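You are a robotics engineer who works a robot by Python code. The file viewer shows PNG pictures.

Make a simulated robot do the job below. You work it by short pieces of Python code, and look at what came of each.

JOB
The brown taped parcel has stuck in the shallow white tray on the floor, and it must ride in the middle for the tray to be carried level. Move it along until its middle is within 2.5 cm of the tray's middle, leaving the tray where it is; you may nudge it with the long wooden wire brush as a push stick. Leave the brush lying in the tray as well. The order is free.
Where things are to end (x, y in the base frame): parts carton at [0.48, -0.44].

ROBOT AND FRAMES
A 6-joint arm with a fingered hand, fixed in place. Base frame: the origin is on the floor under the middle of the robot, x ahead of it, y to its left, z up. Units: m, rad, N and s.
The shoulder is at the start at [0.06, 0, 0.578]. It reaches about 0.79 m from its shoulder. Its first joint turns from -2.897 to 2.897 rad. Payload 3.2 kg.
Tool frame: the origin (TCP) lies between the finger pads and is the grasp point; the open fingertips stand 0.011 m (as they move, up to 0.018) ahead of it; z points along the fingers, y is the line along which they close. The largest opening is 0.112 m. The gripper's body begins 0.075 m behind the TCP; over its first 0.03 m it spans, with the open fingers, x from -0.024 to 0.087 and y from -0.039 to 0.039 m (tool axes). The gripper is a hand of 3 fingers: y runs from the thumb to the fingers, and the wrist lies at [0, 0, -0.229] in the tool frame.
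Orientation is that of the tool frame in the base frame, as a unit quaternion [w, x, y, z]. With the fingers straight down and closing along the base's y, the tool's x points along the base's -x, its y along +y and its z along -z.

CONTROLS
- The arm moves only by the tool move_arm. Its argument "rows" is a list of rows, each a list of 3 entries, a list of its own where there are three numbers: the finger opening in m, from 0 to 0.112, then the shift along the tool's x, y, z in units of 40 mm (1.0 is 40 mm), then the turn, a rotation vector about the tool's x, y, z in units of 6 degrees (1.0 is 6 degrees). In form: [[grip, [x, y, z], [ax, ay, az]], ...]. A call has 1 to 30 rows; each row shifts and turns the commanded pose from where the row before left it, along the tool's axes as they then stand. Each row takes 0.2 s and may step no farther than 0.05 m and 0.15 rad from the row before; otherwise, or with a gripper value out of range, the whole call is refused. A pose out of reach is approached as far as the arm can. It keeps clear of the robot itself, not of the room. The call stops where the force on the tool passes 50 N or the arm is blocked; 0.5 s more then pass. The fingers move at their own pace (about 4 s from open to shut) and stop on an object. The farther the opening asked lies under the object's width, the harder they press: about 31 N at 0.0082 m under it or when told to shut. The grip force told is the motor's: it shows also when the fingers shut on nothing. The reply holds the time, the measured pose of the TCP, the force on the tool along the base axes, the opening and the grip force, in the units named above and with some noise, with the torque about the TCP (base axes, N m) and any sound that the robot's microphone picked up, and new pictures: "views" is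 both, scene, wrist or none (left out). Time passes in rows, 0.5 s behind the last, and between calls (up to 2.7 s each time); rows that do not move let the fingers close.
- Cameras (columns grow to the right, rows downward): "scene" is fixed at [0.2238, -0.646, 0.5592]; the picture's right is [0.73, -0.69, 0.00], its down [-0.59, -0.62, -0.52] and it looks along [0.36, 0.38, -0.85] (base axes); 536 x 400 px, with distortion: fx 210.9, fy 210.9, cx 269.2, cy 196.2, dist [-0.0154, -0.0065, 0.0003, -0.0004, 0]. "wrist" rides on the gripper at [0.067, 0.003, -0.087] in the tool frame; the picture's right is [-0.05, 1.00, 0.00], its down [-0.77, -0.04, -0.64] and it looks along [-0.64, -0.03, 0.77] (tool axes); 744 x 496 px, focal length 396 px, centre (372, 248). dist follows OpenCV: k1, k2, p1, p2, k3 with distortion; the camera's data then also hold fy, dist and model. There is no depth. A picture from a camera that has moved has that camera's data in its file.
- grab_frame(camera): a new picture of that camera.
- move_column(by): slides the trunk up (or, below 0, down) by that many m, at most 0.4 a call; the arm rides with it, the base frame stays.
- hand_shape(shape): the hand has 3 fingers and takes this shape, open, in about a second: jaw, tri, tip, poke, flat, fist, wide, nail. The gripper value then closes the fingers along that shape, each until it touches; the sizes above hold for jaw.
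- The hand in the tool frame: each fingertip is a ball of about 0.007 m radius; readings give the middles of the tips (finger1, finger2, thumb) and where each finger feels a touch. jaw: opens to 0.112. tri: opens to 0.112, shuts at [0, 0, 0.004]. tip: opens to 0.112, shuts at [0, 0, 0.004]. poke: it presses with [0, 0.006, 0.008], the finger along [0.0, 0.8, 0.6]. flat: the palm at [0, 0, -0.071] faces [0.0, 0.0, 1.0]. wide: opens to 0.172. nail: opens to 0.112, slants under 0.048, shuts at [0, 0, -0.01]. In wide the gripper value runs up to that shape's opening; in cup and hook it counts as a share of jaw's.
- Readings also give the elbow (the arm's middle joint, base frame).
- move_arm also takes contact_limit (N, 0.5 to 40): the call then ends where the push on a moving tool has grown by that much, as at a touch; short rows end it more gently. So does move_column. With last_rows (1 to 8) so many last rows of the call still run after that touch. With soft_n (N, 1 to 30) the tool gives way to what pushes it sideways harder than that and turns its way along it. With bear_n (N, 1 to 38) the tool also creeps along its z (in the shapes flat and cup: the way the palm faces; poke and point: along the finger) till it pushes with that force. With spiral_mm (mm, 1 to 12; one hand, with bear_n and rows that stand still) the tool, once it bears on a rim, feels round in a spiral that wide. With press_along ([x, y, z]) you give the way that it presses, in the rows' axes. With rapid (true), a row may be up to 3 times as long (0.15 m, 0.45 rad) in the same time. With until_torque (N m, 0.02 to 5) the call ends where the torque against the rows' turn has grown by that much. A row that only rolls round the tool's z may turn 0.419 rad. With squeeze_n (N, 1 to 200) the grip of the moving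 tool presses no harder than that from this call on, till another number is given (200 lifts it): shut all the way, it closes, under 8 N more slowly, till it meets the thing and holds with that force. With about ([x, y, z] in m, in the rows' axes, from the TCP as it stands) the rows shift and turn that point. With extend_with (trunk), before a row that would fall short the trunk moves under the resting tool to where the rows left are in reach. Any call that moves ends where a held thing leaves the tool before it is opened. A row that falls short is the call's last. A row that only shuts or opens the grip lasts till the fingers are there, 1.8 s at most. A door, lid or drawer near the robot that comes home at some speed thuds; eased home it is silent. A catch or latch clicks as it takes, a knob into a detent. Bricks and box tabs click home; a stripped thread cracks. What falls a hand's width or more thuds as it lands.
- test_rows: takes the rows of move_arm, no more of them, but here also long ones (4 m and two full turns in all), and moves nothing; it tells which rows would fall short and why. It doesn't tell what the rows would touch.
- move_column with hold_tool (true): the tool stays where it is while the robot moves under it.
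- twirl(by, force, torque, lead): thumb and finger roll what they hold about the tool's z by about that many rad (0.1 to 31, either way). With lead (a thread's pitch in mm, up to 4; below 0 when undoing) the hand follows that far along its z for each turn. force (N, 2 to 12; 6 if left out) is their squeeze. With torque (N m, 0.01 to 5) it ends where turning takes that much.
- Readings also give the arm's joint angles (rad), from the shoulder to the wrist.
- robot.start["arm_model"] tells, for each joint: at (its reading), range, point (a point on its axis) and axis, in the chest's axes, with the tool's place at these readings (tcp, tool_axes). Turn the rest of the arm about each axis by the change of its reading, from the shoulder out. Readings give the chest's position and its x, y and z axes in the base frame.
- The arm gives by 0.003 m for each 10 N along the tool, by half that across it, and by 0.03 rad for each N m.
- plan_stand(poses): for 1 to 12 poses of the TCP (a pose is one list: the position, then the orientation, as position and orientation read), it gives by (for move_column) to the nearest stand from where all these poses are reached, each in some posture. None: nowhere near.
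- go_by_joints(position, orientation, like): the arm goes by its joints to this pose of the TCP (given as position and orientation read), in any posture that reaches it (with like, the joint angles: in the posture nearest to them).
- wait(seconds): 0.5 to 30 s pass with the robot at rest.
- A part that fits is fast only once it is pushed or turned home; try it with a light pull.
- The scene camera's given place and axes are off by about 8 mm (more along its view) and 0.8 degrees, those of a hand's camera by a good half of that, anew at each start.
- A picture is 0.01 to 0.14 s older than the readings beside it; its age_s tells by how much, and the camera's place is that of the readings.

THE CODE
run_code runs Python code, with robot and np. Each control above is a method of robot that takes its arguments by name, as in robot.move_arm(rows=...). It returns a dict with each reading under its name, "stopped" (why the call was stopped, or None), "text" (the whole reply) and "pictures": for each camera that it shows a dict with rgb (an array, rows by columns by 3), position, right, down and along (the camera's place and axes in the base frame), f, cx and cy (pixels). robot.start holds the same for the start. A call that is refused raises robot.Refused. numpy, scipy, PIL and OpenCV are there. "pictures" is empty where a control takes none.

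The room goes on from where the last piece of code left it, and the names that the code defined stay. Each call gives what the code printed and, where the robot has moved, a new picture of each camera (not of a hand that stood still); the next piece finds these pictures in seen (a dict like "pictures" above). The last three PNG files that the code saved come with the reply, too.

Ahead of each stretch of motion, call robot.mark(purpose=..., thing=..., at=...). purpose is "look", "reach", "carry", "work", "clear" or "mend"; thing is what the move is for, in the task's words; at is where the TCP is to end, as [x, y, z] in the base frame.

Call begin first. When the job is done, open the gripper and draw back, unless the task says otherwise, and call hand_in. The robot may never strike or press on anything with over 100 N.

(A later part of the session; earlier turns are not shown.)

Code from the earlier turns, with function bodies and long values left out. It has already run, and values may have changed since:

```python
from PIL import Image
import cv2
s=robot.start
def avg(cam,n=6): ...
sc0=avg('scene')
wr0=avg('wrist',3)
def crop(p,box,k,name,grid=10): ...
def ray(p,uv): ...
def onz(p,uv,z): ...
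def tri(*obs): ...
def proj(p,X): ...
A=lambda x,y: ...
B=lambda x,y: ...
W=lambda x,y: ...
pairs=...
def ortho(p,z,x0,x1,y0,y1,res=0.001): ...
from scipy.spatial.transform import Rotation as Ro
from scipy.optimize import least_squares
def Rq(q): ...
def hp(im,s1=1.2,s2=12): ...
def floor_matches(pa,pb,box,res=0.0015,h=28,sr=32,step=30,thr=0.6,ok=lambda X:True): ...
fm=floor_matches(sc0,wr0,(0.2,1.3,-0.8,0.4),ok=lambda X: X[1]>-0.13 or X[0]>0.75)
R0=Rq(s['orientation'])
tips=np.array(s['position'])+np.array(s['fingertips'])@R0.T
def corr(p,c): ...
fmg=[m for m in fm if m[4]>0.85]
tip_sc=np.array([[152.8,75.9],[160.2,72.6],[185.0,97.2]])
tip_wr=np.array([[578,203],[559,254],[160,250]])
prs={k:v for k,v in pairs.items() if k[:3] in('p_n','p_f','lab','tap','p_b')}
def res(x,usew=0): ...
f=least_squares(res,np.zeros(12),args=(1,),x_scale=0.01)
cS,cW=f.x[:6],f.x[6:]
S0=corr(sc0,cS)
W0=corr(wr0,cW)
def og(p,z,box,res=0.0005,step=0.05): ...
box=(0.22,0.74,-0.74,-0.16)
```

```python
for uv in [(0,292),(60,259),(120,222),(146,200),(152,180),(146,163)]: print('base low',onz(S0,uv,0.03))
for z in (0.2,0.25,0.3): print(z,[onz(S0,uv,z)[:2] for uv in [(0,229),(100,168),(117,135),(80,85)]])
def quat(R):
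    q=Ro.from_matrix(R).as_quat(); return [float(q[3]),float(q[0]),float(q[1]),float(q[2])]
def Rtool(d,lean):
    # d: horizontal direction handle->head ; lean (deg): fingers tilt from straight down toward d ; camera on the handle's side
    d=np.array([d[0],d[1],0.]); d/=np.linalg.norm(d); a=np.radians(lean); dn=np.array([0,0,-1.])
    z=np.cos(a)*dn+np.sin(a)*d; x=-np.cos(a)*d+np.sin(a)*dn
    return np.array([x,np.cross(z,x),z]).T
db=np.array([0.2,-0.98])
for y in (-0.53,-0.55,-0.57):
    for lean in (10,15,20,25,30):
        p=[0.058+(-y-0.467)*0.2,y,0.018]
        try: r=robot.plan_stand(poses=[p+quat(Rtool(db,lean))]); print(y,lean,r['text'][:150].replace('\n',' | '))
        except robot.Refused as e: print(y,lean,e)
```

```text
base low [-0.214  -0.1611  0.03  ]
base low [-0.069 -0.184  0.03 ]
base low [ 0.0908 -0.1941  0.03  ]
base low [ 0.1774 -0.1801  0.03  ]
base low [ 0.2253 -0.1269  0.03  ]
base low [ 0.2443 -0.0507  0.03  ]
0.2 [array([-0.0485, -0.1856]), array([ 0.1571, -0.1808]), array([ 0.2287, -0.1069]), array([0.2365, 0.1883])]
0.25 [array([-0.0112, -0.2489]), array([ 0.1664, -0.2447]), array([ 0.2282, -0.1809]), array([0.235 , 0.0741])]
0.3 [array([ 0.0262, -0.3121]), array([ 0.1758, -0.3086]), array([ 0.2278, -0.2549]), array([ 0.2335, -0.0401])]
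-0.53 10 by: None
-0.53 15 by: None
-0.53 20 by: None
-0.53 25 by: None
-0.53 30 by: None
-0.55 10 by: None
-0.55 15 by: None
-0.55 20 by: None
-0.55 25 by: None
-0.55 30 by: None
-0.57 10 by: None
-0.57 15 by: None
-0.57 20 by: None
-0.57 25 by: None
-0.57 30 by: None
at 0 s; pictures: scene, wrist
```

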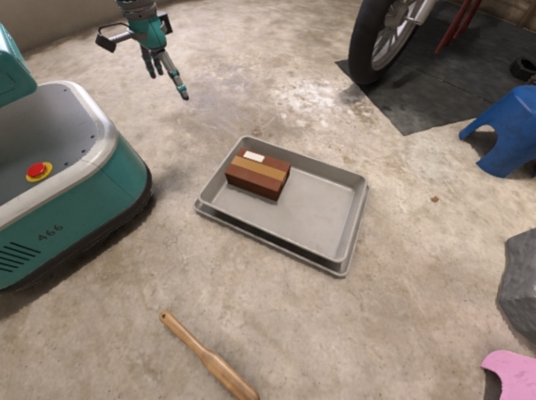

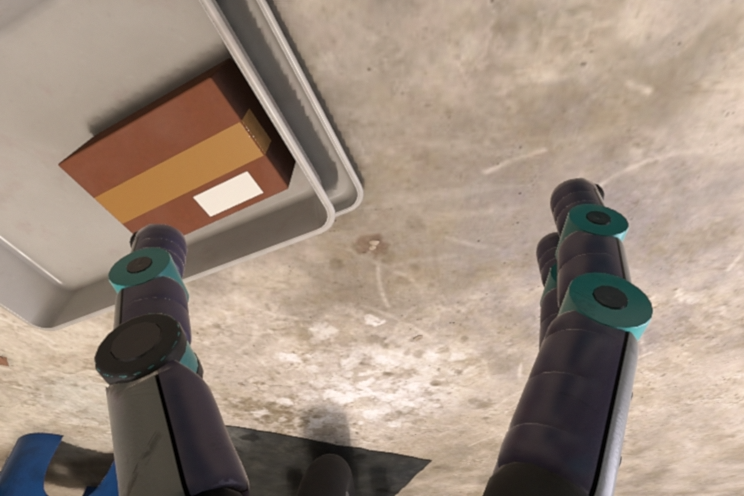

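```python
am=s['arm_model']; q_at=np.array(am['at']); rng=np.array(am['range']); PT=np.array(am['point']); AX=np.array(am['axis'])
idx=[0,1,3,4,5,6]
def rot(a,t):
    a=a/np.linalg.norm(a); K=np.array([[0,-a[2],a[1]],[a[2],0,-a[0]],[-a[1],a[0],0]]); return np.eye(3)+np.sin(t)*K+(1-np.cos(t))*K@K
def fk(q,cz=0.5775,allp=False):
    R=np.eye(3);t=np.zeros(3);pts=[]
    for i in idx:
        pts.append(R@PT[i]+t+[0,0,cz])
        Ri=rot(AX[i],q[i]-q_at[i]); t=t+R@(PT[i]-Ri@PT[i]); R=R@Ri
    p=R@np.array(am['tcp'])+t+[0,0,cz]; Rt=R@np.array(am['tool_axes']).T
    return (p,Rt,np.array(pts)) if allp else (p,Rt)
def ik(p,R,q0,cz):
    def fr(x):
        q=np.zeros(7);q[idx]=x;a,b=fk(q,cz); return np.r_[a-p,0.3*Ro.from_matrix(b@R.T).as_rotvec()]
    r=least_squares(fr,np.clip(np.array(q0)[idx],rng[idx,0]+1e-4,rng[idx,1]-1e-4),bounds=(rng[idx,0],rng[idx,1]),max_nfev=60)
    q=np.zeros(7);q[idx]=r.x; return q,np.linalg.norm(r.fun)
q0=q_at.copy(); q0[0]=1.55;q0[1]=1.7;q0[3]=0.8
for y in (-0.49,-0.51,-0.53,-0.55,-0.57):
    for lean in (0,10,15,20,25,30,35,40):
        p=np.array([0.058+(-y-0.467)*0.2,y,0.018])
        q,e=ik(p,Rtool(db,lean),q0,0.5165); print(y,lean,q,round(e,4))
```

```text
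-0.49 0 [ 1.5654  1.8861  0.      0.4007 -0.2661  0.9981 -2.0329] 0.0
-0.49 10 [ 1.5826  1.6746  0.      0.941   0.0009  0.413  -1.9839] 0.0
-0.49 15 [ 1.5921  1.6392  0.      1.0739  0.2688  0.2101 -2.1553] 0.0
-0.49 20 [ 1.6007  1.6284  0.      1.1511  1.1669  0.0948 -3.002 ] 0.0034
-0.49 25 [ 1.6131  1.6196  0.      1.2538 -0.5266 -0.216  -1.1654] 0.0
-0.49 30 [ 1.6243  1.6294  0.      1.3117 -0.2986 -0.3854 -1.3193] 0.0
-0.49 35 [ 1.636   1.65    0.      1.3513 -0.1947 -0.5524 -1.3496] 0.0
-0.49 40 [ 1.648   1.6803  0.      1.3733 -0.1278 -0.713  -1.3447] 0.0
-0.51 0 [ 1.5578  1.9478  0.      0.2434 -0.2924  1.0837 -2.0516] 0.0132
-0.51 10 [ 1.5736  1.7539  0.      0.7303 -0.0689  0.5648 -1.9825] 0.0
-0.51 15 [ 1.5823  1.6958  0.      0.9086  0.1117  0.3308 -2.0471] 0.0
-0.51 20 [ 1.5916  1.666   0.      1.034   0.61    0.1448 -2.4586] 0.0
-0.51 25 [ 1.5959  1.6816  0.      1.031   1.1711  0.1088 -3.002 ] 0.0125
-0.51 30 [ 1.6116  1.658   0.      1.196  -0.4259 -0.2926 -1.222 ] 0.0
-0.51 35 [ 1.6222  1.6734  0.      1.2435 -0.2638 -0.4594 -1.3097] 0.0
-0.51 40 [ 1.633   1.6994  0.      1.2717 -0.1756 -0.6206 -1.325 ] 0.0
-0.53 0 [ 1.5508  1.937   0.      0.2434 -0.2864  1.0643 -2.0385] 0.028
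-0.53 10 [ 1.5653  1.9647  0.      0.2434 -0.1843  0.8869 -2.0324] 0.0008
-0.53 15 [ 1.5734  1.7815  0.      0.6842  0.0041  0.4889 -2.0091] 0.0
-0.53 20 [ 1.5818  1.7268  0.      0.8596  0.2639  0.2599 -2.1574] 0.0
-0.53 25 [ 1.5907  1.7027  0.      0.9764  1.1743  0.1147 -3.002 ] 0.0002
-0.53 30 [ 1.5923  1.7512  0.      0.8871  1.1746  0.1246 -3.002 ] 0.0199
-0.53 35 [ 1.6097  1.7054  0.      1.1208 -0.3687 -0.3616 -1.2373] 0.0
-0.53 40 [ 1.6194  1.7265  0.      1.1568 -0.2398 -0.5232 -1.2924] 0.0
-0.55 0 [ 1.5442  1.9267  0.      0.2434 -0.2802  1.0443 -2.0258] 0.043
-0.55 10 [ 1.5574  1.9542  0.      0.2434 -0.1812  0.8688 -2.0175] 0.0159
-0.55 15 [ 1.565   1.9718  0.      0.2434 -0.1199  0.7736 -2.0244] 0.0033
-0.55 20 [ 1.5729  1.825   0.      0.6087  0.0827  0.43   -2.0498] 0.0
-0.55 25 [ 1.5811  1.7702  0.      0.7882  0.4707  0.2065 -2.3305] 0.0
-0.55 30 [ 1.5872  1.7744  0.      0.8299  1.1782  0.1297 -3.002 ] 0.0067
-0.55 35 [ 1.5911  1.8481  0.      0.7023  1.1753  0.1455 -3.002 ] 0.0246
-0.55 40 [ 1.6072  1.764   0.      1.023  -0.3362 -0.4186 -1.2318] 0.0
-0.57 0 [ 1.5381  1.9171  0.      0.2434 -0.274   1.0239 -2.0134] 0.0581
-0.57 10 [ 1.5501  1.9443  0.      0.2434 -0.1779  0.8503 -2.0033] 0.0312
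-0.57 15 [ 1.5569  1.9615  0.      0.2434 -0.1188  0.7566 -2.0084] 0.0187
-0.57 20 [ 1.5644  1.9815  0.      0.2434 -0.0468  0.6573 -2.0257] 0.0071
-0.57 25 [ 1.5723  1.8984  0.      0.4732  0.1471  0.4066 -2.0929] 0.0
-0.57 30 [ 1.58    1.8315  0.      0.6818  0.6998  0.1788 -2.5372] 0.0
-0.57 35 [ 1.5855  1.8697  0.      0.648   1.1806  0.1481 -3.002 ] 0.0102
-0.57 40 [ 1.5961  1.8173  0.      0.8587 -0.5135 -0.3038 -1.0954] 0.0
at 0 s; pictures: none, as the robot has not moved
```

```python
def rows_from(p0,R0,poses,grip):
    rows=[];p=np.array(p0,float);R=R0
    gs=grip if hasattr(grip,'__len__') else [grip]*len(poses)
    for (p1,R1),g in zip(poses,gs):
        rows.append([float(g),(R.T@(p1-p)/0.04).tolist(),(Ro.from_matrix(R.T@R1).as_rotvec()/np.radians(6)).tolist()]); p,R=np.array(p1),R1
    return rows
p0=np.array(s['position'])
for y,lean,z in [(-0.49,10,.018),(-0.51,15,.018),(-0.53,15,.018),(-0.53,20,.018),(-0.55,20,.018),(-0.53,20,.035),(-0.51,10,.035),(-0.55,20,.035)]:
    p=np.array([0.058+(-y-0.467)*0.2,y,z])
    r=robot.test_rows(rows=rows_from(p0,R0,[(np.array([.3,-.42,.25]),Rtool((1,-1),5)),(p+[0,0.02,0.1],Rtool(db,lean)),(p,Rtool(db,lean))],0.06))
    print(y,lean,z,r['text']); print(robot.plan_stand(poses=[list(p)+quat(Rtool(db,lean))])['text'])
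```

```text
-0.49 10 0.018 every row is in reach
fingertips at the last pose, as now bent (base frame): [[0.121, -0.468, 0.012], [0.124, -0.487, 0.015], [0.0, -0.503, 0.014]]
by: None
-0.51 15 0.018 would fall short: row 3 (row 3: joint 2 at its end (1 is at the shoulder); short by 0.005 m and 0.0 rad; the last pose is in reach with the trunk moved by -0.05 m; with extend_with the robot looks for a place from which the rows are in reach)
fingertips at the last pose, as now bent (base frame): [[0.125, -0.489, 0.011], [0.128, -0.508, 0.016], [0.004, -0.523, 0.014]]
by: None
-0.53 15 0.018 would fall short: row 3 (row 3: joint 2 at its end (1 is at the shoulder); short by 0.027 m and 0.0 rad; the last pose is in reach with the trunk moved by -0.05 m; with extend_with the robot looks for a place from which the rows are in reach)
fingertips at the last pose, as now bent (base frame): [[0.129, -0.509, 0.011], [0.132, -0.528, 0.016], [0.008, -0.543, 0.014]]
by: None
-0.53 20 0.018 would fall short: row 3 (row 3: joint 2 at its end (1 is at the shoulder); short by 0.011 m and 0.0 rad; the last pose is in reach with the trunk moved by -0.05 m; with extend_with the robot looks for a place from which the rows are in reach)
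fingertips at the last pose, as now bent (base frame): [[0.129, -0.509, 0.01], [0.133, -0.528, 0.017], [0.008, -0.543, 0.014]]
by: None
-0.55 20 0.018 would fall short: row 3 (row 3: joint 2 at its end (1 is at the shoulder); short by 0.033 m and 0.0 rad; the last pose is in reach with the trunk moved by -0.05 m; with extend_with the robot looks for a place from which the rows are in reach)
fingertips at the last pose, as now bent (base frame): [[0.133, -0.529, 0.01], [0.136, -0.548, 0.017], [0.012, -0.563, 0.014]]
by: None
-0.53 20 0.035 every row is in reach
fingertips at the last pose, as now bent (base frame): [[0.129, -0.509, 0.027], [0.133, -0.528, 0.034], [0.008, -0.543, 0.031]]
by: None
-0.51 10 0.035 would fall short: row 3 (row 3: joint 2 at its end (1 is at the shoulder); short by 0.01 m and 0.0 rad; the last pose is in reach with the trunk moved by -0.05 m; with extend_with the robot looks for a place from which the rows are in reach)
fingertips at the last pose, as now bent (base frame): [[0.125, -0.488, 0.029], [0.128, -0.507, 0.032], [0.004, -0.523, 0.031]]
by: None
-0.55 20 0.035 would fall short: row 3 (row 3: joint 2 at its end (1 is at the shoulder); short by 0.021 m and 0.0 rad; the last pose is in reach with the trunk moved by -0.05 m; with extend_with the robot looks for a place from which the rows are in reach)
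fingertips at the last pose, as now bent (base frame): [[0.133, -0.53, 0.027], [0.136, -0.548, 0.034], [0.012, -0.563, 0.031]]
by: None
at 0 s; pictures: scene, wrist
```

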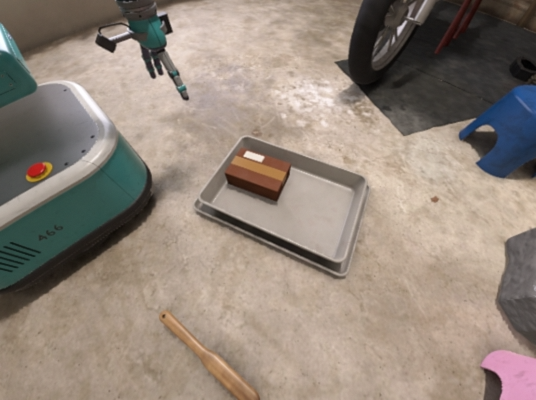

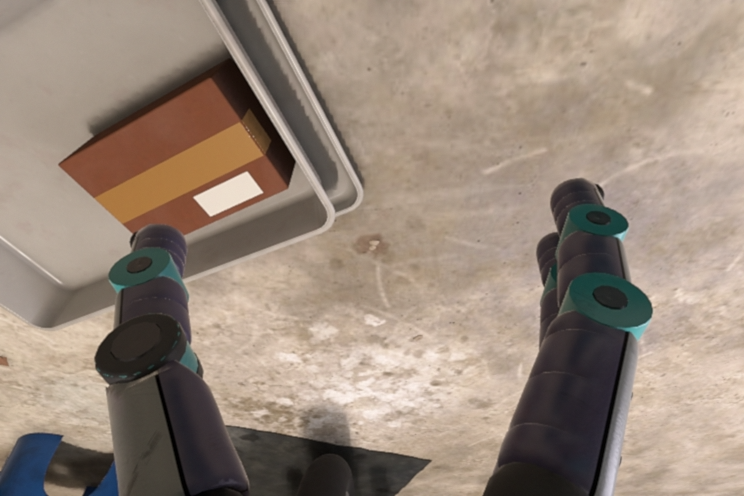

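```python
from scipy.spatial.transform import Slerp
from scipy.interpolate import CubicSpline, PchipInterpolator
Rc=R0.T@np.array([W0['right'],W0['down'],W0['along']]).T; tc=R0.T@(W0['position']-p0)
def vcam(p,R):
    M=R@Rc; return dict(position=p+R@tc,right=M[:,0],down=M[:,1],along=M[:,2],f=396.4,cx=372.,cy=248.)
def path(way,v=0.03,w=0.10,ease=True):
    P=np.array([a for a,b in way],float); Rs=Ro.from_matrix([b for a,b in way])
    seg=[max(np.linalg.norm(P[i+1]-P[i])/v,(Rs[i].inv()*Rs[i+1]).magnitude()/w,1e-3) for i in range(len(P)-1)]
    T=np.r_[0,np.cumsum(seg)]; f=PchipInterpolator(T,P); sl=Slerp(T,Rs)
    n=int(np.ceil(T[-1]))+(2 if ease else 0); wts=np.ones(n)
    if ease and n>=4: wts[[0,-1]]=1/3; wts[[1,-2]]=2/3
    ts=np.clip(np.cumsum(wts)/wts.sum()*T[-1],0,T[-1])
    return [(f(t),sl(t).as_matrix()) for t in ts]
def sim(poses,q,cz,every=3):
    for i,(p,R) in enumerate(poses):
        q,e=ik(p,R,q,cz)
        if i%every==0 or i==len(poses)-1 or e>1e-3: print(i,p,q[idx].round(2),round(e,4))
    return q
bp=np.array([[0.058,-0.467,0.015],[0.087,-0.6,0.03],[0.114,-0.735,0.045],[0.114,-0.73,0]])
for p,d,l in [((0.24,-0.47,0.23),(0.2,-1),8),((0.24,-0.47,0.17),(0.2,-1),8),((0.24,-0.52,0.17),(0.2,-1),8),((0.22,-0.50,0.14),(0.2,-1),10),((0.08,-0.53,0.08),(0.2,-1),15)]:
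    print(p,proj(vcam(np.array(p),Rtool(d,l)),bp).round().tolist())
ps=path([(p0,R0),(np.array([.33,-.36,.27]),Rtool((0.75,-0.65),4)),(np.array([.23,-.50,.21]),Rtool(db,8))])
q=sim(ps,q_at,0.5775)
q=sim(path([(np.array([.23,-.50,.15]),Rtool(db,8)),(np.array([.075,-.535,.08]),Rtool(db,17)),(np.array([.075,-.54,.02]),Rtool(db,17))]),q,0.5175,1)
```

```text
(0.24, -0.47, 0.23) [[63.0, -46.0], [159.0, 159.0], [211.0, 276.0], [221.0, 242.0]]
(0.24, -0.47, 0.17) [[3.0, -17.0], [130.0, 207.0], [195.0, 325.0], [207.0, 284.0]]
(0.24, -0.52, 0.17) [[-62.0, -159.0], [107.0, 148.0], [185.0, 295.0], [199.0, 252.0]]
(0.22, -0.5, 0.14) [[-40.0, -87.0], [130.0, 199.0], [204.0, 329.0], [216.0, 283.0]]
(0.08, -0.53, 0.08) [[310.0, -103.0], [357.0, 248.0], [370.0, 366.0], [370.0, 311.0]]
0 [ 0.3815 -0.1752  0.2931] [ 0.5   0.82  1.95 -0.11  0.42 -2.14] 0.0
3 [ 0.3671 -0.2509  0.2879] [ 0.69  0.88  1.83 -0.11  0.47 -2.09] 0.0
6 [ 0.3424 -0.3289  0.276 ] [ 0.87  0.97  1.66 -0.11  0.52 -2.01] 0.0
9 [ 0.3106 -0.3988  0.2597] [ 1.01  1.09  1.47 -0.13  0.58 -1.87] 0.0
12 [ 0.2656 -0.462   0.2324] [ 1.15  1.23  1.24 -0.18  0.64 -1.7 ] 0.0
15 [ 0.23 -0.5   0.21] [ 1.23  1.36  1.05 -0.21  0.69 -1.59] 0.0
0 [ 0.2151 -0.5028  0.1497] [ 1.26  1.34  1.08 -0.2   0.66 -1.61] 0.0
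1 [ 0.1869 -0.508   0.1472] [ 1.32  1.33  1.13 -0.17  0.6  -1.66] 0.0
2 [ 0.1491 -0.5152  0.1396] [ 1.4   1.34  1.16 -0.12  0.52 -1.75] 0.0
3 [ 0.1179 -0.5216  0.128 ] [ 1.47  1.37  1.16 -0.06  0.46 -1.84] 0.0
4 [ 0.0944 -0.527   0.1134] [ 1.52  1.41  1.13 -0.    0.42 -1.92] 0.0
5 [ 0.0797 -0.5316  0.0967] [ 1.55  1.47  1.09  0.06  0.38 -1.99] 0.0
6 [ 0.075  -0.5352  0.0789] [ 1.57  1.53  1.03  0.11  0.35 -2.03] 0.0
7 [ 0.075  -0.538   0.0531] [ 1.57  1.64  0.89  0.08  0.39 -2.02] 0.0
8 [ 0.075  -0.5394  0.0313] [ 1.57  1.74  0.74  0.05  0.44 -2.02] 0.0
9 [ 0.075 -0.54   0.02 ] [ 1.57  1.8   0.64  0.02  0.48 -2.01] 0.0
at 0 s; pictures: none, as the robot has not moved
```

```python
cur={'p':p0,'R':R0}; last=s
def go(way,grip,v=0.03,w=0.10,ease=True,hold=0,**kw):
    global last
    ps=path([(cur['p'],cur['R'])]+[(np.array(a,float),b) for a,b in way],v,w,ease); ps+= [ps[-1]]*hold
    r=robot.move_arm(rows=rows_from(cur['p'],cur['R'],ps,grip),**kw); last=r
    if r['stopped']: cur['p'],cur['R']=np.array(r['position']),Rq(r['orientation'])
    else: cur['p'],cur['R']=ps[-1]
    print(r['text']); print('err',np.array(r['position'])-ps[-1][0],Ro.from_matrix(Rq(r['orientation'])@ps[-1][1].T).as_rotvec())
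    return r
robot.mark(purpose='reach',thing='long wooden wire brush',at=[0.075,-0.54,0.025])
r=go([((.335,-.37,.27),Rtool((0.75,-0.65),4)),((.24,-.52,.22),Rtool(db,8))],0.052,v=0.04,w=0.13,views='wrist')
wr1=r['pictures']['wrist']
r=robot.move_column(by=-0.06); print(r['text']); last=r
cur['p']=cur['p']+[0,0,-0.06]
```

```text
clock: 3.1
position: [0.2378, -0.5193, 0.218]
orientation: [0.053, 0.633, 0.771, -0.043]
force: [-0.5, -0.3, 0.2]
ft_torque: [0.01, 0.0, 0.01]
width: 0.0517
finger_force: 0.1
shape: jaw
fingertips: [[0.0103, 0.0319, 0.0044], [-0.0106, 0.0323, 0.0036], [0.0002, -0.0341, 0.0032]]
joint angles: [1.232, 1.426, 0.0, 0.841, -0.255, 0.862, -1.635]
elbow: [0.1583, -0.2817, 0.5884]
joints allow a turn about the tool's z of: [4.538, -1.396]
trunk travel left (down, up): [-0.061, 0.529]
chest position: [-0.0009, 0.0009, 0.5775]
chest axes: [[1.0, 0.0, 0.0], [0.0, 1.0, 0.0001], [0.0, -0.0001, 1.0]]
err [-0.0022  0.0007 -0.002 ] [ 0.0031 -0.0002 -0.0053]
clock: 4.4
position: [0.2398, -0.5186, 0.1587]
orientation: [0.052, 0.632, 0.772, -0.044]
force: [0.0, 0.4, 0.3]
ft_torque: [0.03, -0.03, -0.03]
width: 0.0517
finger_force: 0.1
shape: jaw
fingertips: [[0.0103, 0.0319, 0.0044], [-0.0106, 0.0323, 0.0036], [0.0002, -0.0341, 0.0032]]
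joint angles: [1.232, 1.41, 0.0, 0.86, -0.255, 0.857, -1.635]
elbow: [0.1608, -0.2789, 0.5297]
trunk travel left (down, up): [-0.001, 0.589]
chest position: [0.0005, 0.0012, 0.5149]
chest axes: [[1.0, 0.0, 0.0], [0.0, 1.0, 0.0001], [0.0, -0.0001, 1.0]]
at 4 s; pictures: scene, wrist
```

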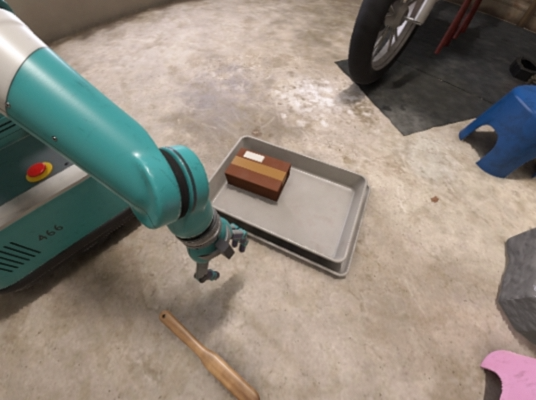

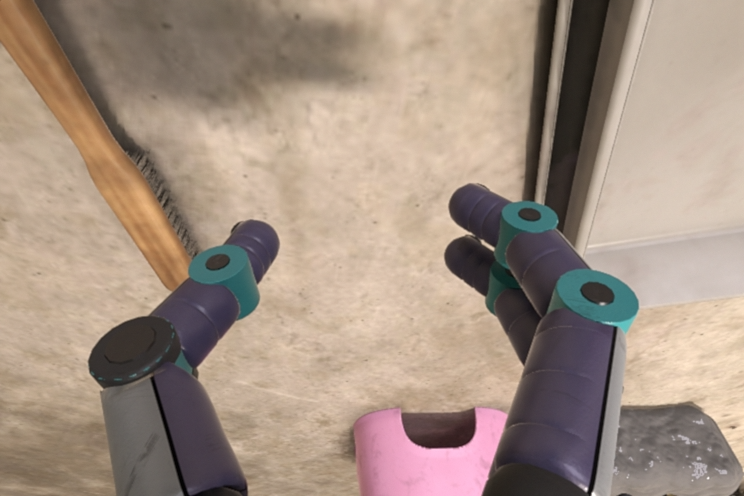

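```python
wr2=avg('wrist',3); sc2=avg('scene',4)
W1=corr(wr1,cW); W2=corr(wr2,cW)
crop(wr1,(0,0,280,330),4,'a.png',20); crop(wr2,(0,0,280,330),4,'b.png',20); crop(sc2,(165,200,265,295),10,'c.png')
Rm=Rq(last['orientation']); tips2=np.array(last['position'])+np.array(last['fingertips'])@Rm.T
print(proj(S0,tips2),proj(W2,tips2),proj(S0,W2['position']))
for Wx in (W1,W2):
    m=floor_matches(S0,Wx,(0.0,0.5,-1.0,-0.4),sr=8,h=20,step=25,thr=0.75)
    for a in m[::3]: print(a[2],a[3],round(a[4],2))
    print()
```

```text
[[233.7894 242.5221]
 [241.7309 247.519 ]
 [215.195  273.1828]] [[479.2246 202.1264]
 [472.8314 258.0162]
 [260.8583 241.6958]] [[180.6622 214.9915]]
[ 0.4425 -0.5425  0.    ] [-0.0015  0.0045  0.    ] 0.93
[ 0.2925 -0.58    0.    ] [ 0.     -0.0015  0.    ] 0.94
[ 0.255  -0.6175  0.    ] [ 0.     -0.0015  0.    ] 0.91
[ 0.18  -0.655  0.   ] [ 0.     -0.0015  0.    ] 0.96
[ 0.2925 -0.655   0.    ] [ 0.     -0.0015  0.    ] 0.95
[ 0.255  -0.6925  0.    ] [ 0.     -0.0015  0.    ] 0.96
[ 0.255 -0.73   0.   ] [ 0.     -0.0015  0.    ] 0.96
[ 0.2925 -0.7675  0.    ] [ 0.     -0.0015  0.    ] 0.92
[ 0.3675 -0.88    0.    ] [ 0.    -0.003  0.   ] 0.94
[ 0.405 -0.955  0.   ] [ 0.     -0.0045  0.    ] 0.85

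[ 0.18 -0.58  0.  ] [ 0.     -0.0015  0.    ] 0.76
[ 0.2175 -0.6175  0.    ] [ 0.     -0.0015  0.    ] 0.95
[ 0.255  -0.6925  0.    ] [ 0.    -0.003  0.   ] 0.95
[ 0.255  -0.7675  0.    ] [ 0.0015 -0.003   0.    ] 0.92
[ 0.33  -0.805  0.   ] [ 0.0015 -0.0045  0.    ] 0.91
[ 0.3675 -0.8425  0.    ] [ 0.0015 -0.0045  0.    ] 0.95
[ 0.405  -0.9175  0.    ] [ 0.0015 -0.0045  0.    ] 0.95
[ 0.4425 -0.955   0.    ] [ 0.0015 -0.0045  0.    ] 0.94
at 4 s; pictures: a.png, b.png, c.png
```

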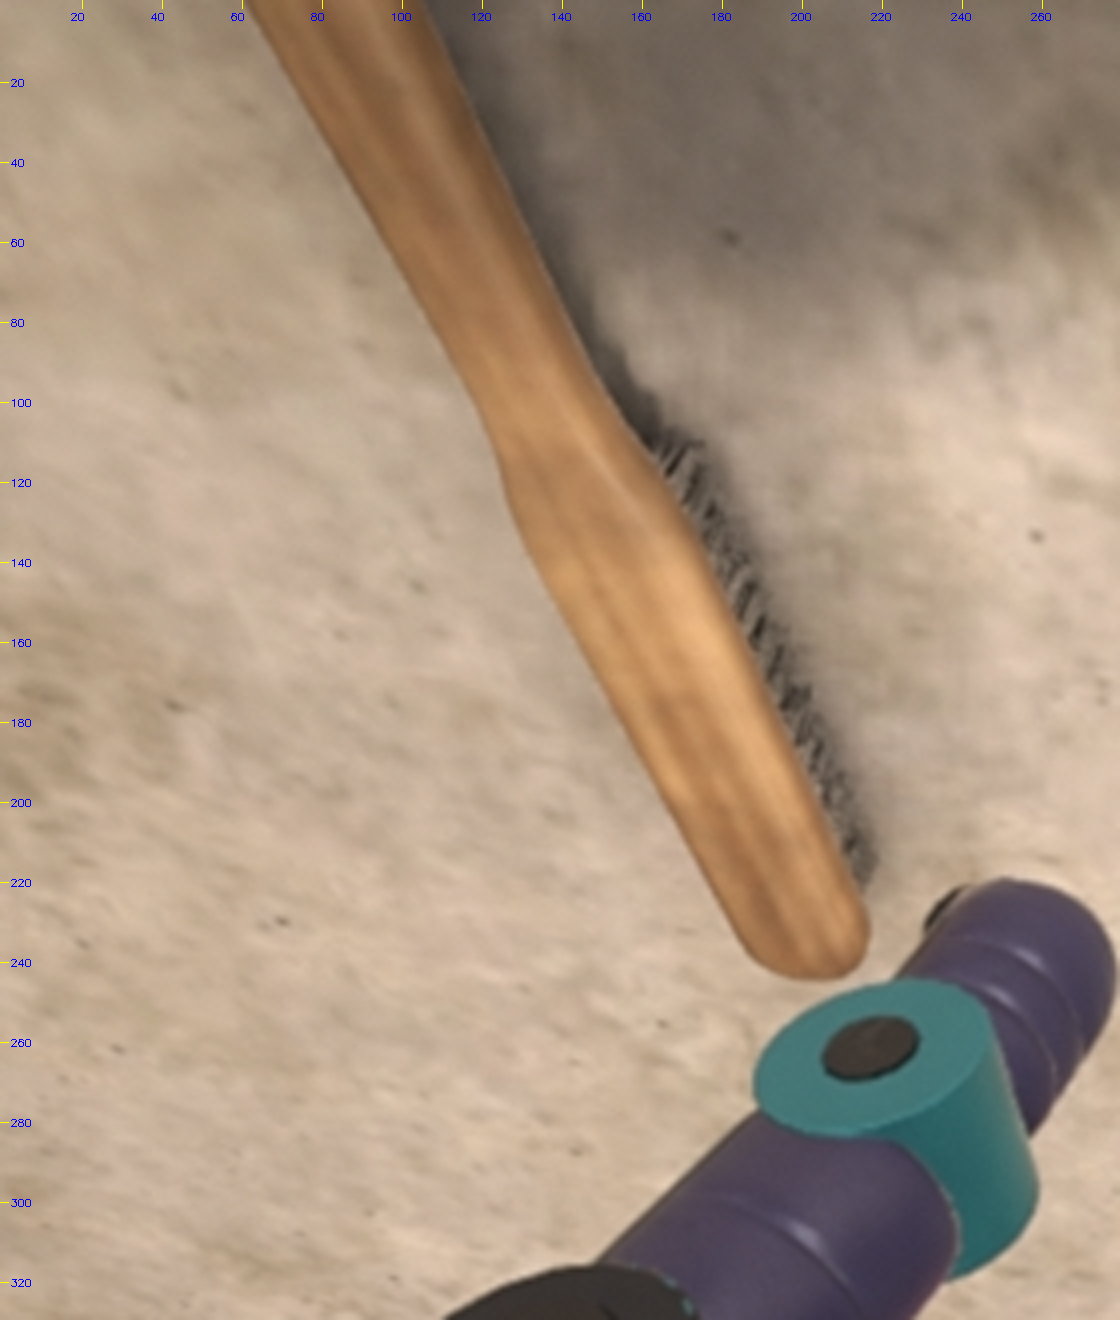

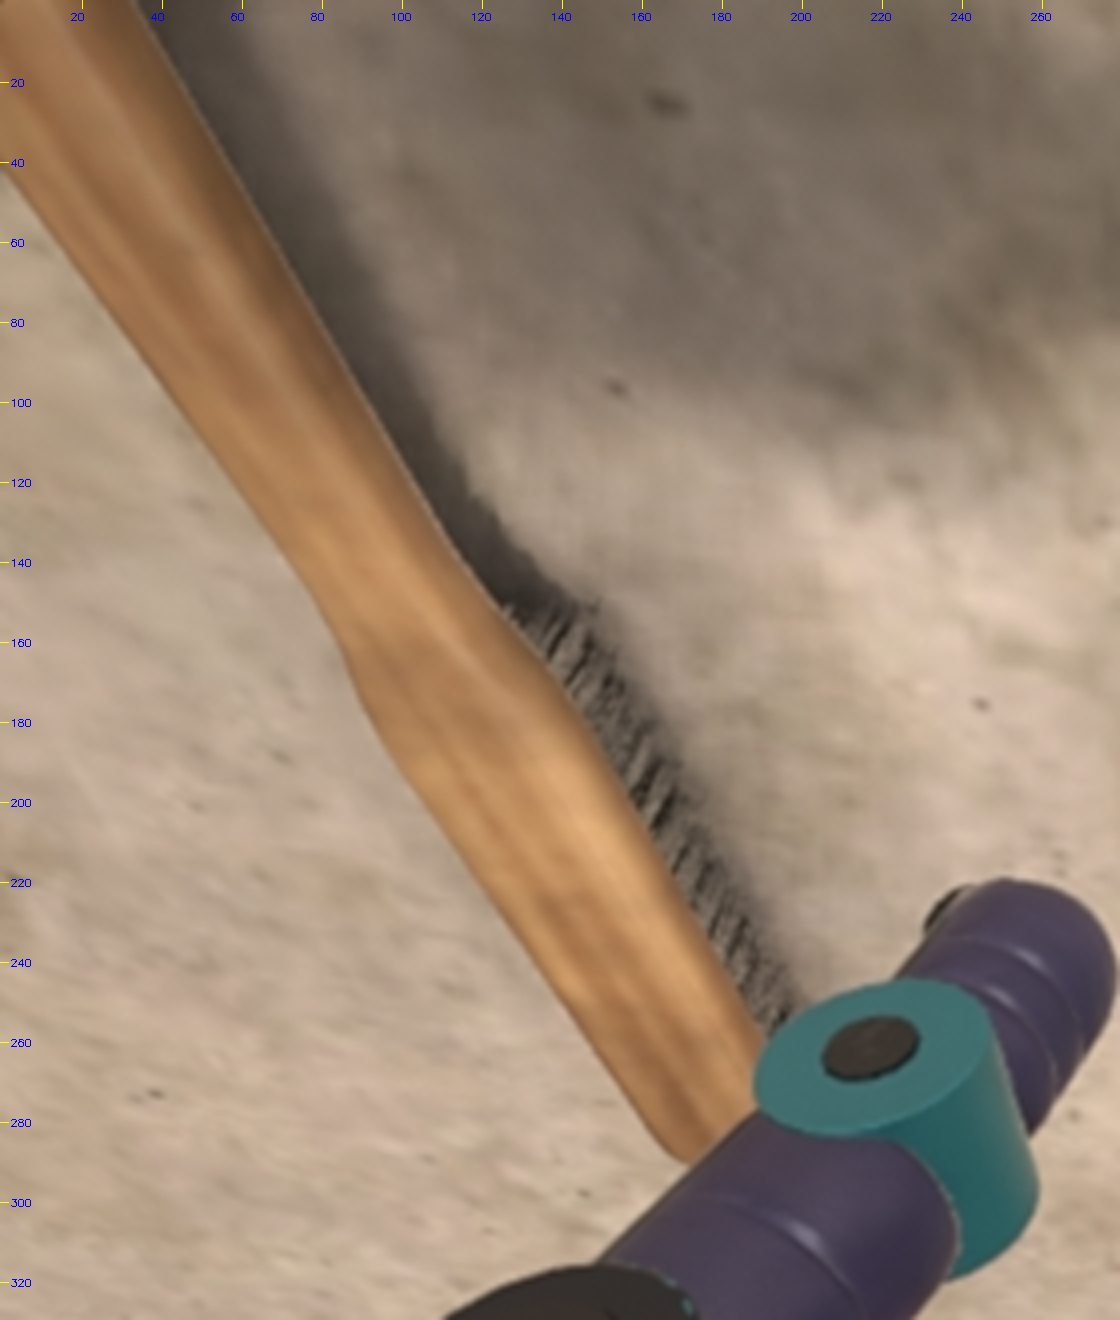

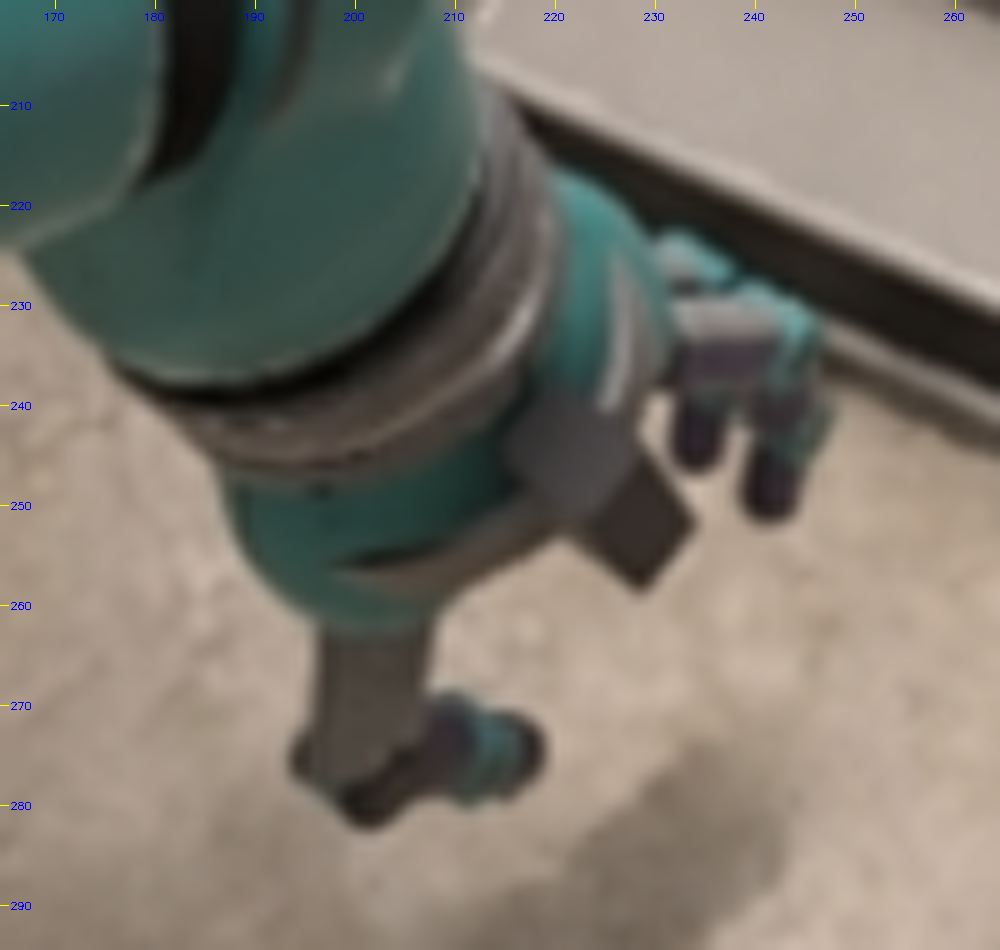

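```python
def woodness(p):
    a=cv2.GaussianBlur(p['rgb'].astype('f4'),(0,0),0.6); return (a[...,0]-a[...,2])/(a[...,0]+1)
b0=np.array([0.0586,-0.4773,0]); b1=np.array([0.1106,-0.7133,0]); ab=(b1-b0)/np.linalg.norm(b1-b0); nb=np.array([-ab[1],ab[0],0]); print(ab,nb)
tiles=[]
for st in (0.03,0.06,0.09,0.12,0.15,0.19,0.23,0.25):
    L,Z=np.meshgrid(np.arange(-0.035,0.035,0.00025),np.arange(0.07,-0.01,-0.00025))
    P=b0+ab*st+L[...,None]*nb+Z[...,None]*np.array([0,0,1.]); ch=[]
    for c in (S0,W1,W2):
        uv=proj(c,P.reshape(-1,3)).reshape(*L.shape,2).astype('f4')
        ch.append(cv2.remap(woodness(c),uv[...,0],uv[...,1],cv2.INTER_LINEAR)>0.35)
    m=ch[0]&ch[1]&ch[2]
    if m.any(): print(st,L[m].mean().round(4),Z[m].mean().round(4),'w',(L[m].max()-L[m].min()).round(4),'h@mid',m[:,int((L[m].mean()+0.035)/0.00025)].sum()*0.00025)
    t=np.ascontiguousarray((np.stack(ch,-1)*255).astype('u1')); t[280]=128; t[:,0]=128; tiles.append(t)
Image.fromarray(np.vstack([np.hstack(tiles[:4]),np.hstack(tiles[4:])])).save('a.png')
def bc(X): return np.array([(X-b0)@ab,(X-b0)@nb,X[2]])
for z in (0,0.005,0.01,0.015,0.02): print(z,bc(onz(W2,(148,150),z)),bc(onz(W1,(175,110),z)),bc(onz(W2,(199,250),z)),bc(onz(W1,(219,214),z)))
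for z in (0.03,0.04,0.05): print(z,bc(onz(W1,(205,244),z)))
print(bc(onz(S0,B(128,135),0.015)))
```

```text
[ 0.2152 -0.9766  0.    ] [0.9766 0.2152 0.    ]
0.06 0.0029 0.0337 w 0.0345 h@mid 0.0305
0.09 -0.0021 0.0232 w 0.0375 h@mid 0.0335
0.12 -0.0026 0.0245 w 0.0398 h@mid 0.0335
0.15 -0.0047 0.023 w 0.0493 h@mid 0.044
0.19 -0.0039 0.0242 w 0.0513 h@mid 0.0465
0.23 -0.0066 0.0207 w 0.043 h@mid 0.0465
0.25 -0.0064 0.0099 w 0.0165 h@mid 0.02225
0 [0.14   0.0105 0.    ] [0.1426 0.0109 0.    ] [0.2436 0.0064 0.    ] [0.255  0.0073 0.    ]
0.005 [0.137  0.0139 0.005 ] [0.1401 0.0136 0.005 ] [0.2383 0.0099 0.005 ] [0.2506 0.0101 0.005 ]
0.01 [0.1339 0.0172 0.01  ] [0.1377 0.0163 0.01  ] [0.2331 0.0133 0.01  ] [0.2463 0.0128 0.01  ]
0.015 [0.1308 0.0206 0.015 ] [0.1352 0.019  0.015 ] [0.2279 0.0168 0.015 ] [0.2419 0.0156 0.015 ]
0.02 [0.1278 0.0239 0.02  ] [0.1327 0.0218 0.02  ] [0.2227 0.0202 0.02  ] [0.2376 0.0184 0.02  ]
0.03 [ 0.2665 -0.0032  0.03  ]
0.04 [0.2564 0.0033 0.04  ]
0.05 [0.2463 0.0099 0.05  ]
[-0.0136  0.0011  0.015 ]
at 4 s; pictures: a.png
```

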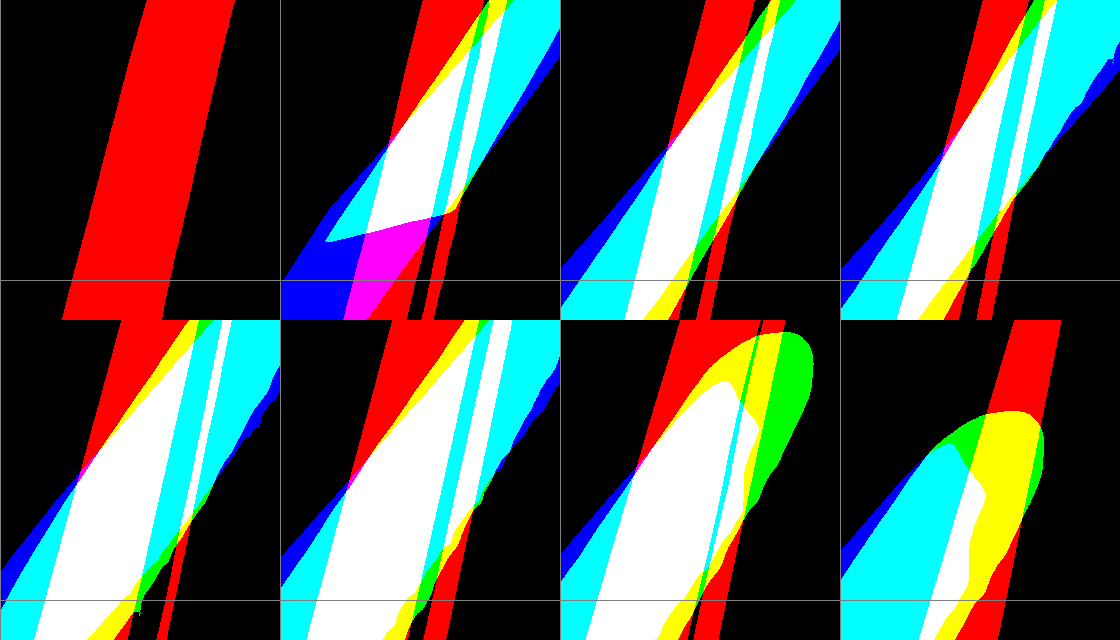

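```python
db=(ab-0.012*nb)[:2]; db/=np.linalg.norm(db)
G=b0+0.06*ab+0.0005*nb; Rg=Rtool(db,13); zt=Rg[:,2]
pg=np.array([G[0],G[1],0.026])-0.004*zt
way=[(np.array([0.105,-0.527,0.115]),Rtool(db,12)),(pg+[0.001,0.004,0.045],Rg),(pg,Rg)]
ps=path([(cur['p'],cur['R'])]+way,0.025)
sim(ps,np.array(last['joint angles']),0.515,1)
t=robot.test_rows(rows=rows_from(cur['p'],cur['R'],ps,0.052)); print(t['text'])
if t['text'].startswith('every'):
    robot.mark(purpose='reach',thing='long wooden wire brush',at=pg.tolist())
    r=go(way,0.046,v=0.025)
```

```text
0 [ 0.2307 -0.5202  0.1598] [ 1.25  1.39  0.9  -0.24  0.82 -1.64] 0.0
1 [ 0.2127 -0.5208  0.1582] [ 1.28  1.37  0.97 -0.22  0.76 -1.66] 0.0
2 [ 0.1873 -0.5218  0.1533] [ 1.33  1.35  1.03 -0.19  0.69 -1.7 ] 0.0
3 [ 0.1639 -0.523   0.1459] [ 1.38  1.35  1.07 -0.16  0.63 -1.74] 0.0
4 [ 0.1423 -0.5242  0.1365] [ 1.42  1.37  1.09 -0.13  0.58 -1.79] 0.0
5 [ 0.1224 -0.5256  0.1259] [ 1.46  1.39  1.09 -0.1   0.54 -1.84] 0.0
6 [ 0.1042 -0.5271  0.1145] [ 1.5   1.42  1.08 -0.06  0.51 -1.89] 0.0
7 [ 0.0851 -0.5288  0.0981] [ 1.54  1.47  1.03 -0.03  0.49 -1.95] 0.0
8 [ 0.0731 -0.5307  0.0772] [ 1.57  1.55  0.95 -0.02  0.49 -1.99] 0.0
9 [ 0.0721 -0.5327  0.055 ] [ 1.57  1.64  0.83 -0.03  0.53 -1.99] 0.0
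10 [ 0.0718 -0.5342  0.0385] [ 1.57  1.72  0.71 -0.05  0.57 -2.  ] 0.0
11 [ 0.0718 -0.5349  0.0299] [ 1.57  1.77  0.62 -0.06  0.61 -2.  ] 0.0
every row is in reach
fingertips at the last pose, as now bent (base frame): [[0.1, -0.52, 0.023], [0.104, -0.539, 0.027], [0.037, -0.542, 0.026]]
clock: 7.3
position: [0.0705, -0.5361, 0.0288]
orientation: [0.086, 0.628, 0.77, -0.068]
force: [-0.5, 0.3, 0.3]
ft_torque: [-0.01, 0.01, 0.0]
width: 0.0448
finger_force: 0.0
shape: jaw
fingertips: [[0.0093, 0.0291, 0.0057], [-0.0097, 0.0294, 0.005], [0.0001, -0.0298, 0.0045]]
joint angles: [1.573, 1.799, 0.0, 0.567, -0.079, 0.651, -2.012]
elbow: [0.0607, -0.2802, 0.415]
joints allow a turn about the tool's z of: [4.887, -0.873]
trunk travel left (down, up): [-0.001, 0.589]
chest position: [0.0005, 0.0012, 0.515]
chest axes: [[1.0, 0.0, 0.0001], [0.0, 1.0, 0.0001], [-0.0001, -0.0001, 1.0]]
err [-0.0013 -0.0012 -0.0011] [ 0.0076 -0.0018 -0.002 ]
at 7 s; pictures: scene, wrist
```

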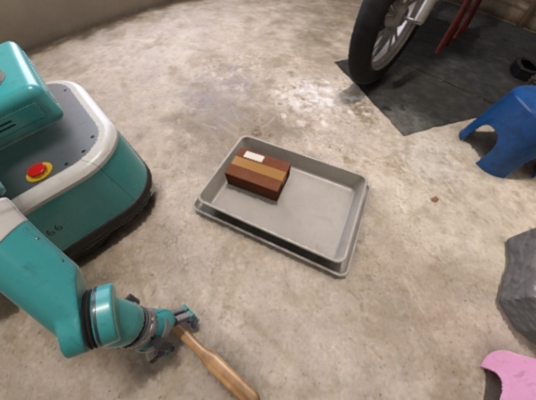

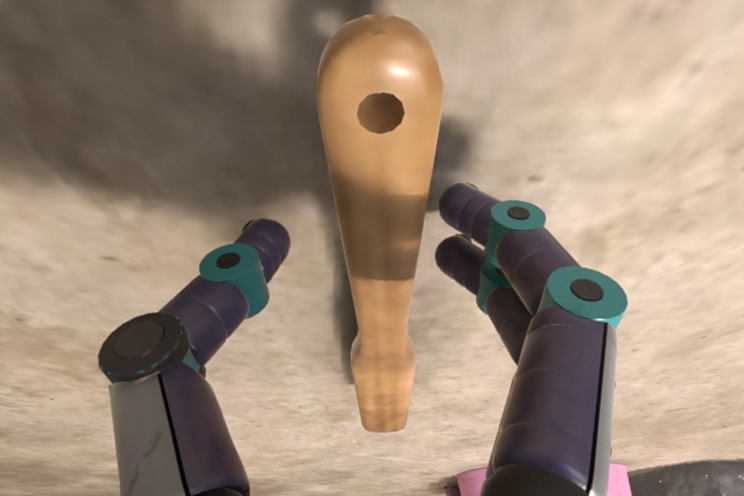

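```python
wr3=avg('wrist',3); W3=corr(wr3,cW)
X,e=tri((S0,B(150,168)),(W3,(380.5,112.5))); print('hole',bc(X),e)
X,e=tri((W1,(205,244)),(W3,(383,432))); print('tip',bc(X),e)
X,e=tri((S0,B(125,135)),(W3,(380,13))); print('end',bc(X),e)
wn=woodness(wr3)
for v in (60,90,120,160,200,240,280,320,350,380,420):
    us=np.where(wn[v,300:450]>0.33)[0]+300
    for z in (0.026,0.034):
        a=bc(onz(W3,(us.min()-.5,v),z)); b=bc(onz(W3,(us.max()+.5,v),z)); print(v,z,((a+b)/2)[:2],round(b[1]-a[1],4),end=' | ')
    print()
# widths in the scene picture
for st in (0.01,0.03,0.06,0.09,0.12,0.15,0.19,0.23):
    L=np.arange(-0.03,0.03,0.0002); P=b0+ab*st+L[:,None]*nb+[0,0,0.028]; uv=proj(S0,P).astype('f4')
    m=cv2.remap(woodness(S0),uv[None,:,0].copy(),uv[None,:,1].copy(),cv2.INTER_LINEAR)[0]>0.33
    print(st,round((L[m].max()+L[m].min())/2,4),round(L[m].max()-L[m].min(),4))
crop(wr3,(250,0,530,460),3,'a.png',20)
```

```text
hole [0.0077 0.0043 0.0405] 0.00044190906515956106
tip [ 0.2649 -0.0033  0.0329] 0.0017085850720138164
end [-0.0063  0.0048  0.0351] 0.00034037885486796647
60 0.026 [0.0058 0.0041] 0.0224 | 60 0.034 [0.0018 0.004 ] 0.02 | 
90 0.026 [0.0121 0.0038] 0.0263 | 90 0.034 [0.0074 0.0038] 0.0235 | 
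120 0.026 [0.0192 0.0036] 0.027 | 120 0.034 [0.0137 0.0036] 0.0242 | 
160 0.026 [0.0304 0.0034] 0.0264 | 160 0.034 [0.0238 0.0034] 0.0236 | 
200 0.026 [0.0442 0.0032] 0.0253 | 200 0.034 [0.036  0.0032] 0.0226 | 
240 0.026 [0.0613 0.0025] 0.0237 | 240 0.034 [0.0514 0.0026] 0.0212 | 
280 0.026 [0.0835 0.0012] 0.0233 | 280 0.034 [0.0712 0.0014] 0.0208 | 
320 0.026 [0.1133 0.0001] 0.022 | 320 0.034 [0.0978 0.0005] 0.0196 | 
350 0.026 [ 0.1432 -0.0008] 0.0303 | 350 0.034 [ 0.1247 -0.0004] 0.0271 | 
380 0.026 [ 0.1836 -0.0019] 0.0333 | 380 0.034 [ 0.1607 -0.0013] 0.0298 | 
420 0.026 [ 0.2653 -0.0039] 0.0326 | 420 0.034 [ 0.2338 -0.0031] 0.0291 | 
0.01 0.0035 0.0254
0.03 0.002 0.0244
0.06 0.0013 0.0222
0.09 0.0007 0.021
0.12 -0.0001 0.0214
0.15 -0.0008 0.0316
0.19 -0.0019 0.0334
0.23 -0.0024 0.0304
at 7 s; pictures: a.png
```

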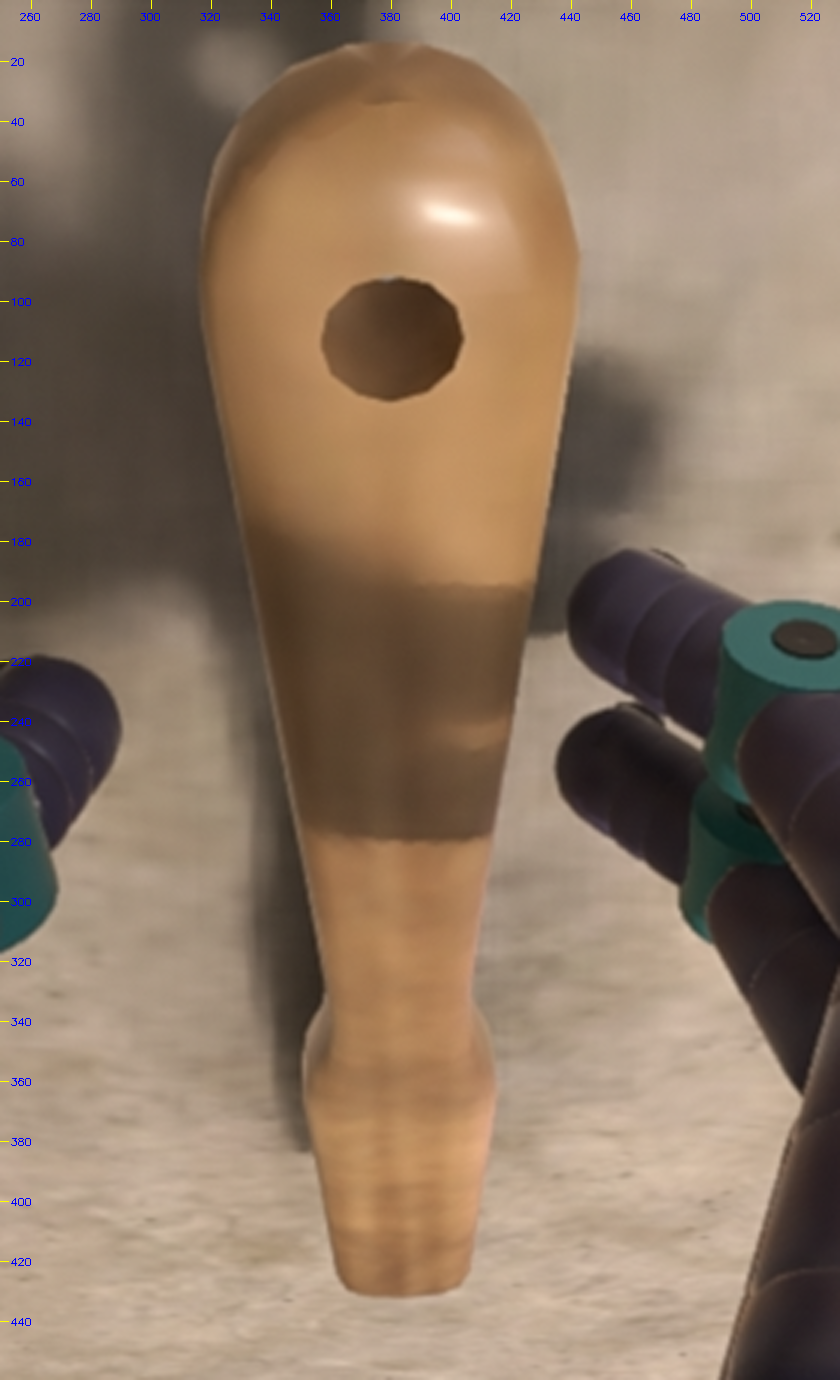

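```python
db=(ab-0.025*nb)[:2]; db/=np.linalg.norm(db); Rg=Rtool(db,13)
pg=cur['p']+0.0045*nb+[0,0,0.003]
robot.mark(purpose='reach',thing='long wooden wire brush',at=pg.tolist())
ps=[(pg,Rg)]*9
r=robot.move_arm(rows=rows_from(cur['p'],cur['R'],ps,[0.04]+[0.0]*8)); last=r; cur['p'],cur['R']=pg,Rg
print(r['text'])
```

```text
clock: 10.4
position: [0.074, -0.5348, 0.0317]
orientation: [0.087, 0.631, 0.767, -0.074]
force: [-0.5, 0.0, 0.3]
mean force: [0.26, -0.13, -0.29]
ft_torque: [-0.06, -0.02, 0.08]
width: 0.0172
finger_force: 30.7
shape: jaw
fingertips: [[0.0106, 0.0135, 0.0041], [-0.0101, 0.015, 0.0044], [-0.0008, -0.0142, 0.0024]]
touch: [[0.0091, 0.011, 0.0001], [-0.0103, 0.0102, 0.0038], [0.0007, -0.0101, 0.0021]]
joint angles: [1.559, 1.761, 0.0, 0.649, -0.073, 0.588, -1.969]
elbow: [0.0641, -0.2843, 0.4254]
joints allow a turn about the tool's z of: [4.887, -1.047]
trunk travel left (down, up): [-0.001, 0.589]
chest position: [0.0005, 0.0012, 0.515]
chest axes: [[1.0, 0.0, 0.0001], [0.0, 1.0, 0.0001], [-0.0001, -0.0001, 1.0]]
at 10 s; pictures: scene, wrist
```

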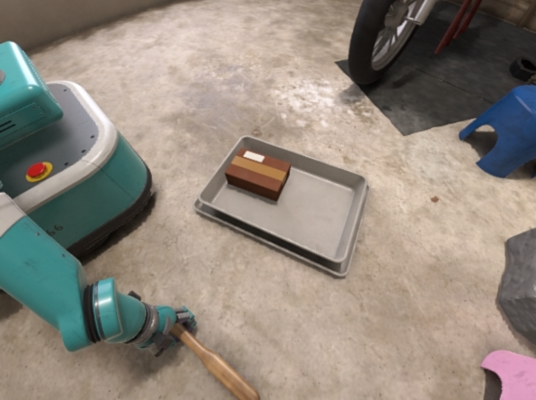

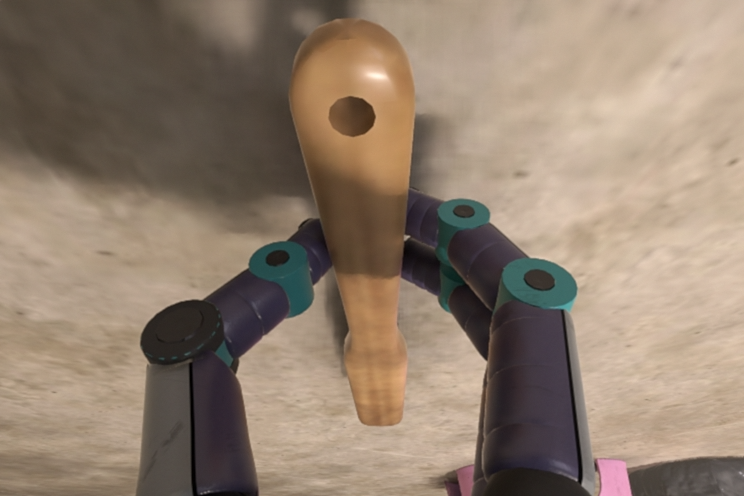

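```python
wr4=seen['wrist']; pose4=(np.array(last['position']),Rq(last['orientation']))
pu=np.array([0.39,-0.921,0]); pu/=np.linalg.norm(pu); pv=np.array([-pu[1],pu[0],0])
robot.mark(purpose='carry',thing='long wooden wire brush',at=[0.41,-0.095,0.19])
r=go([(cur['p']+[0.003,0.002,0.04],Rg),((0.12,-0.51,0.12),Rtool(db,10))],0.0,v=0.018,hold=2)
```

```text
clock: 12.5
position: [0.1192, -0.511, 0.1171]
orientation: [0.066, 0.635, 0.768, -0.053]
force: [-0.7, -0.2, -1.2]
mean force: [0.24, -0.18, -0.63]
ft_torque: [0.01, 0.06, -0.03]
width: 0.0158
finger_force: 31.0
shape: jaw
fingertips: [[0.0098, 0.007, 0.0022], [-0.0101, 0.015, 0.0044], [-0.0001, -0.0127, 0.0017]]
touch: [[0.0075, 0.0116, -0.006], [-0.0094, 0.012, 0.004], [-0.0014, -0.0073, 0.0008]]
joint angles: [1.463, 1.384, 0.0, 1.143, -0.098, 0.517, -1.813]
elbow: [0.0906, -0.2937, 0.5353]
joints allow a turn about the tool's z of: [4.712, -1.222]
trunk travel left (down, up): [-0.001, 0.589]
chest position: [0.0005, 0.0012, 0.515]
chest axes: [[1.0, 0.0, 0.0001], [0.0, 1.0, 0.0001], [-0.0001, -0.0001, 1.0]]
err [-0.0008 -0.001  -0.0029] [ 0.0054 -0.0014 -0.0026]
at 13 s; pictures: scene, wrist
```

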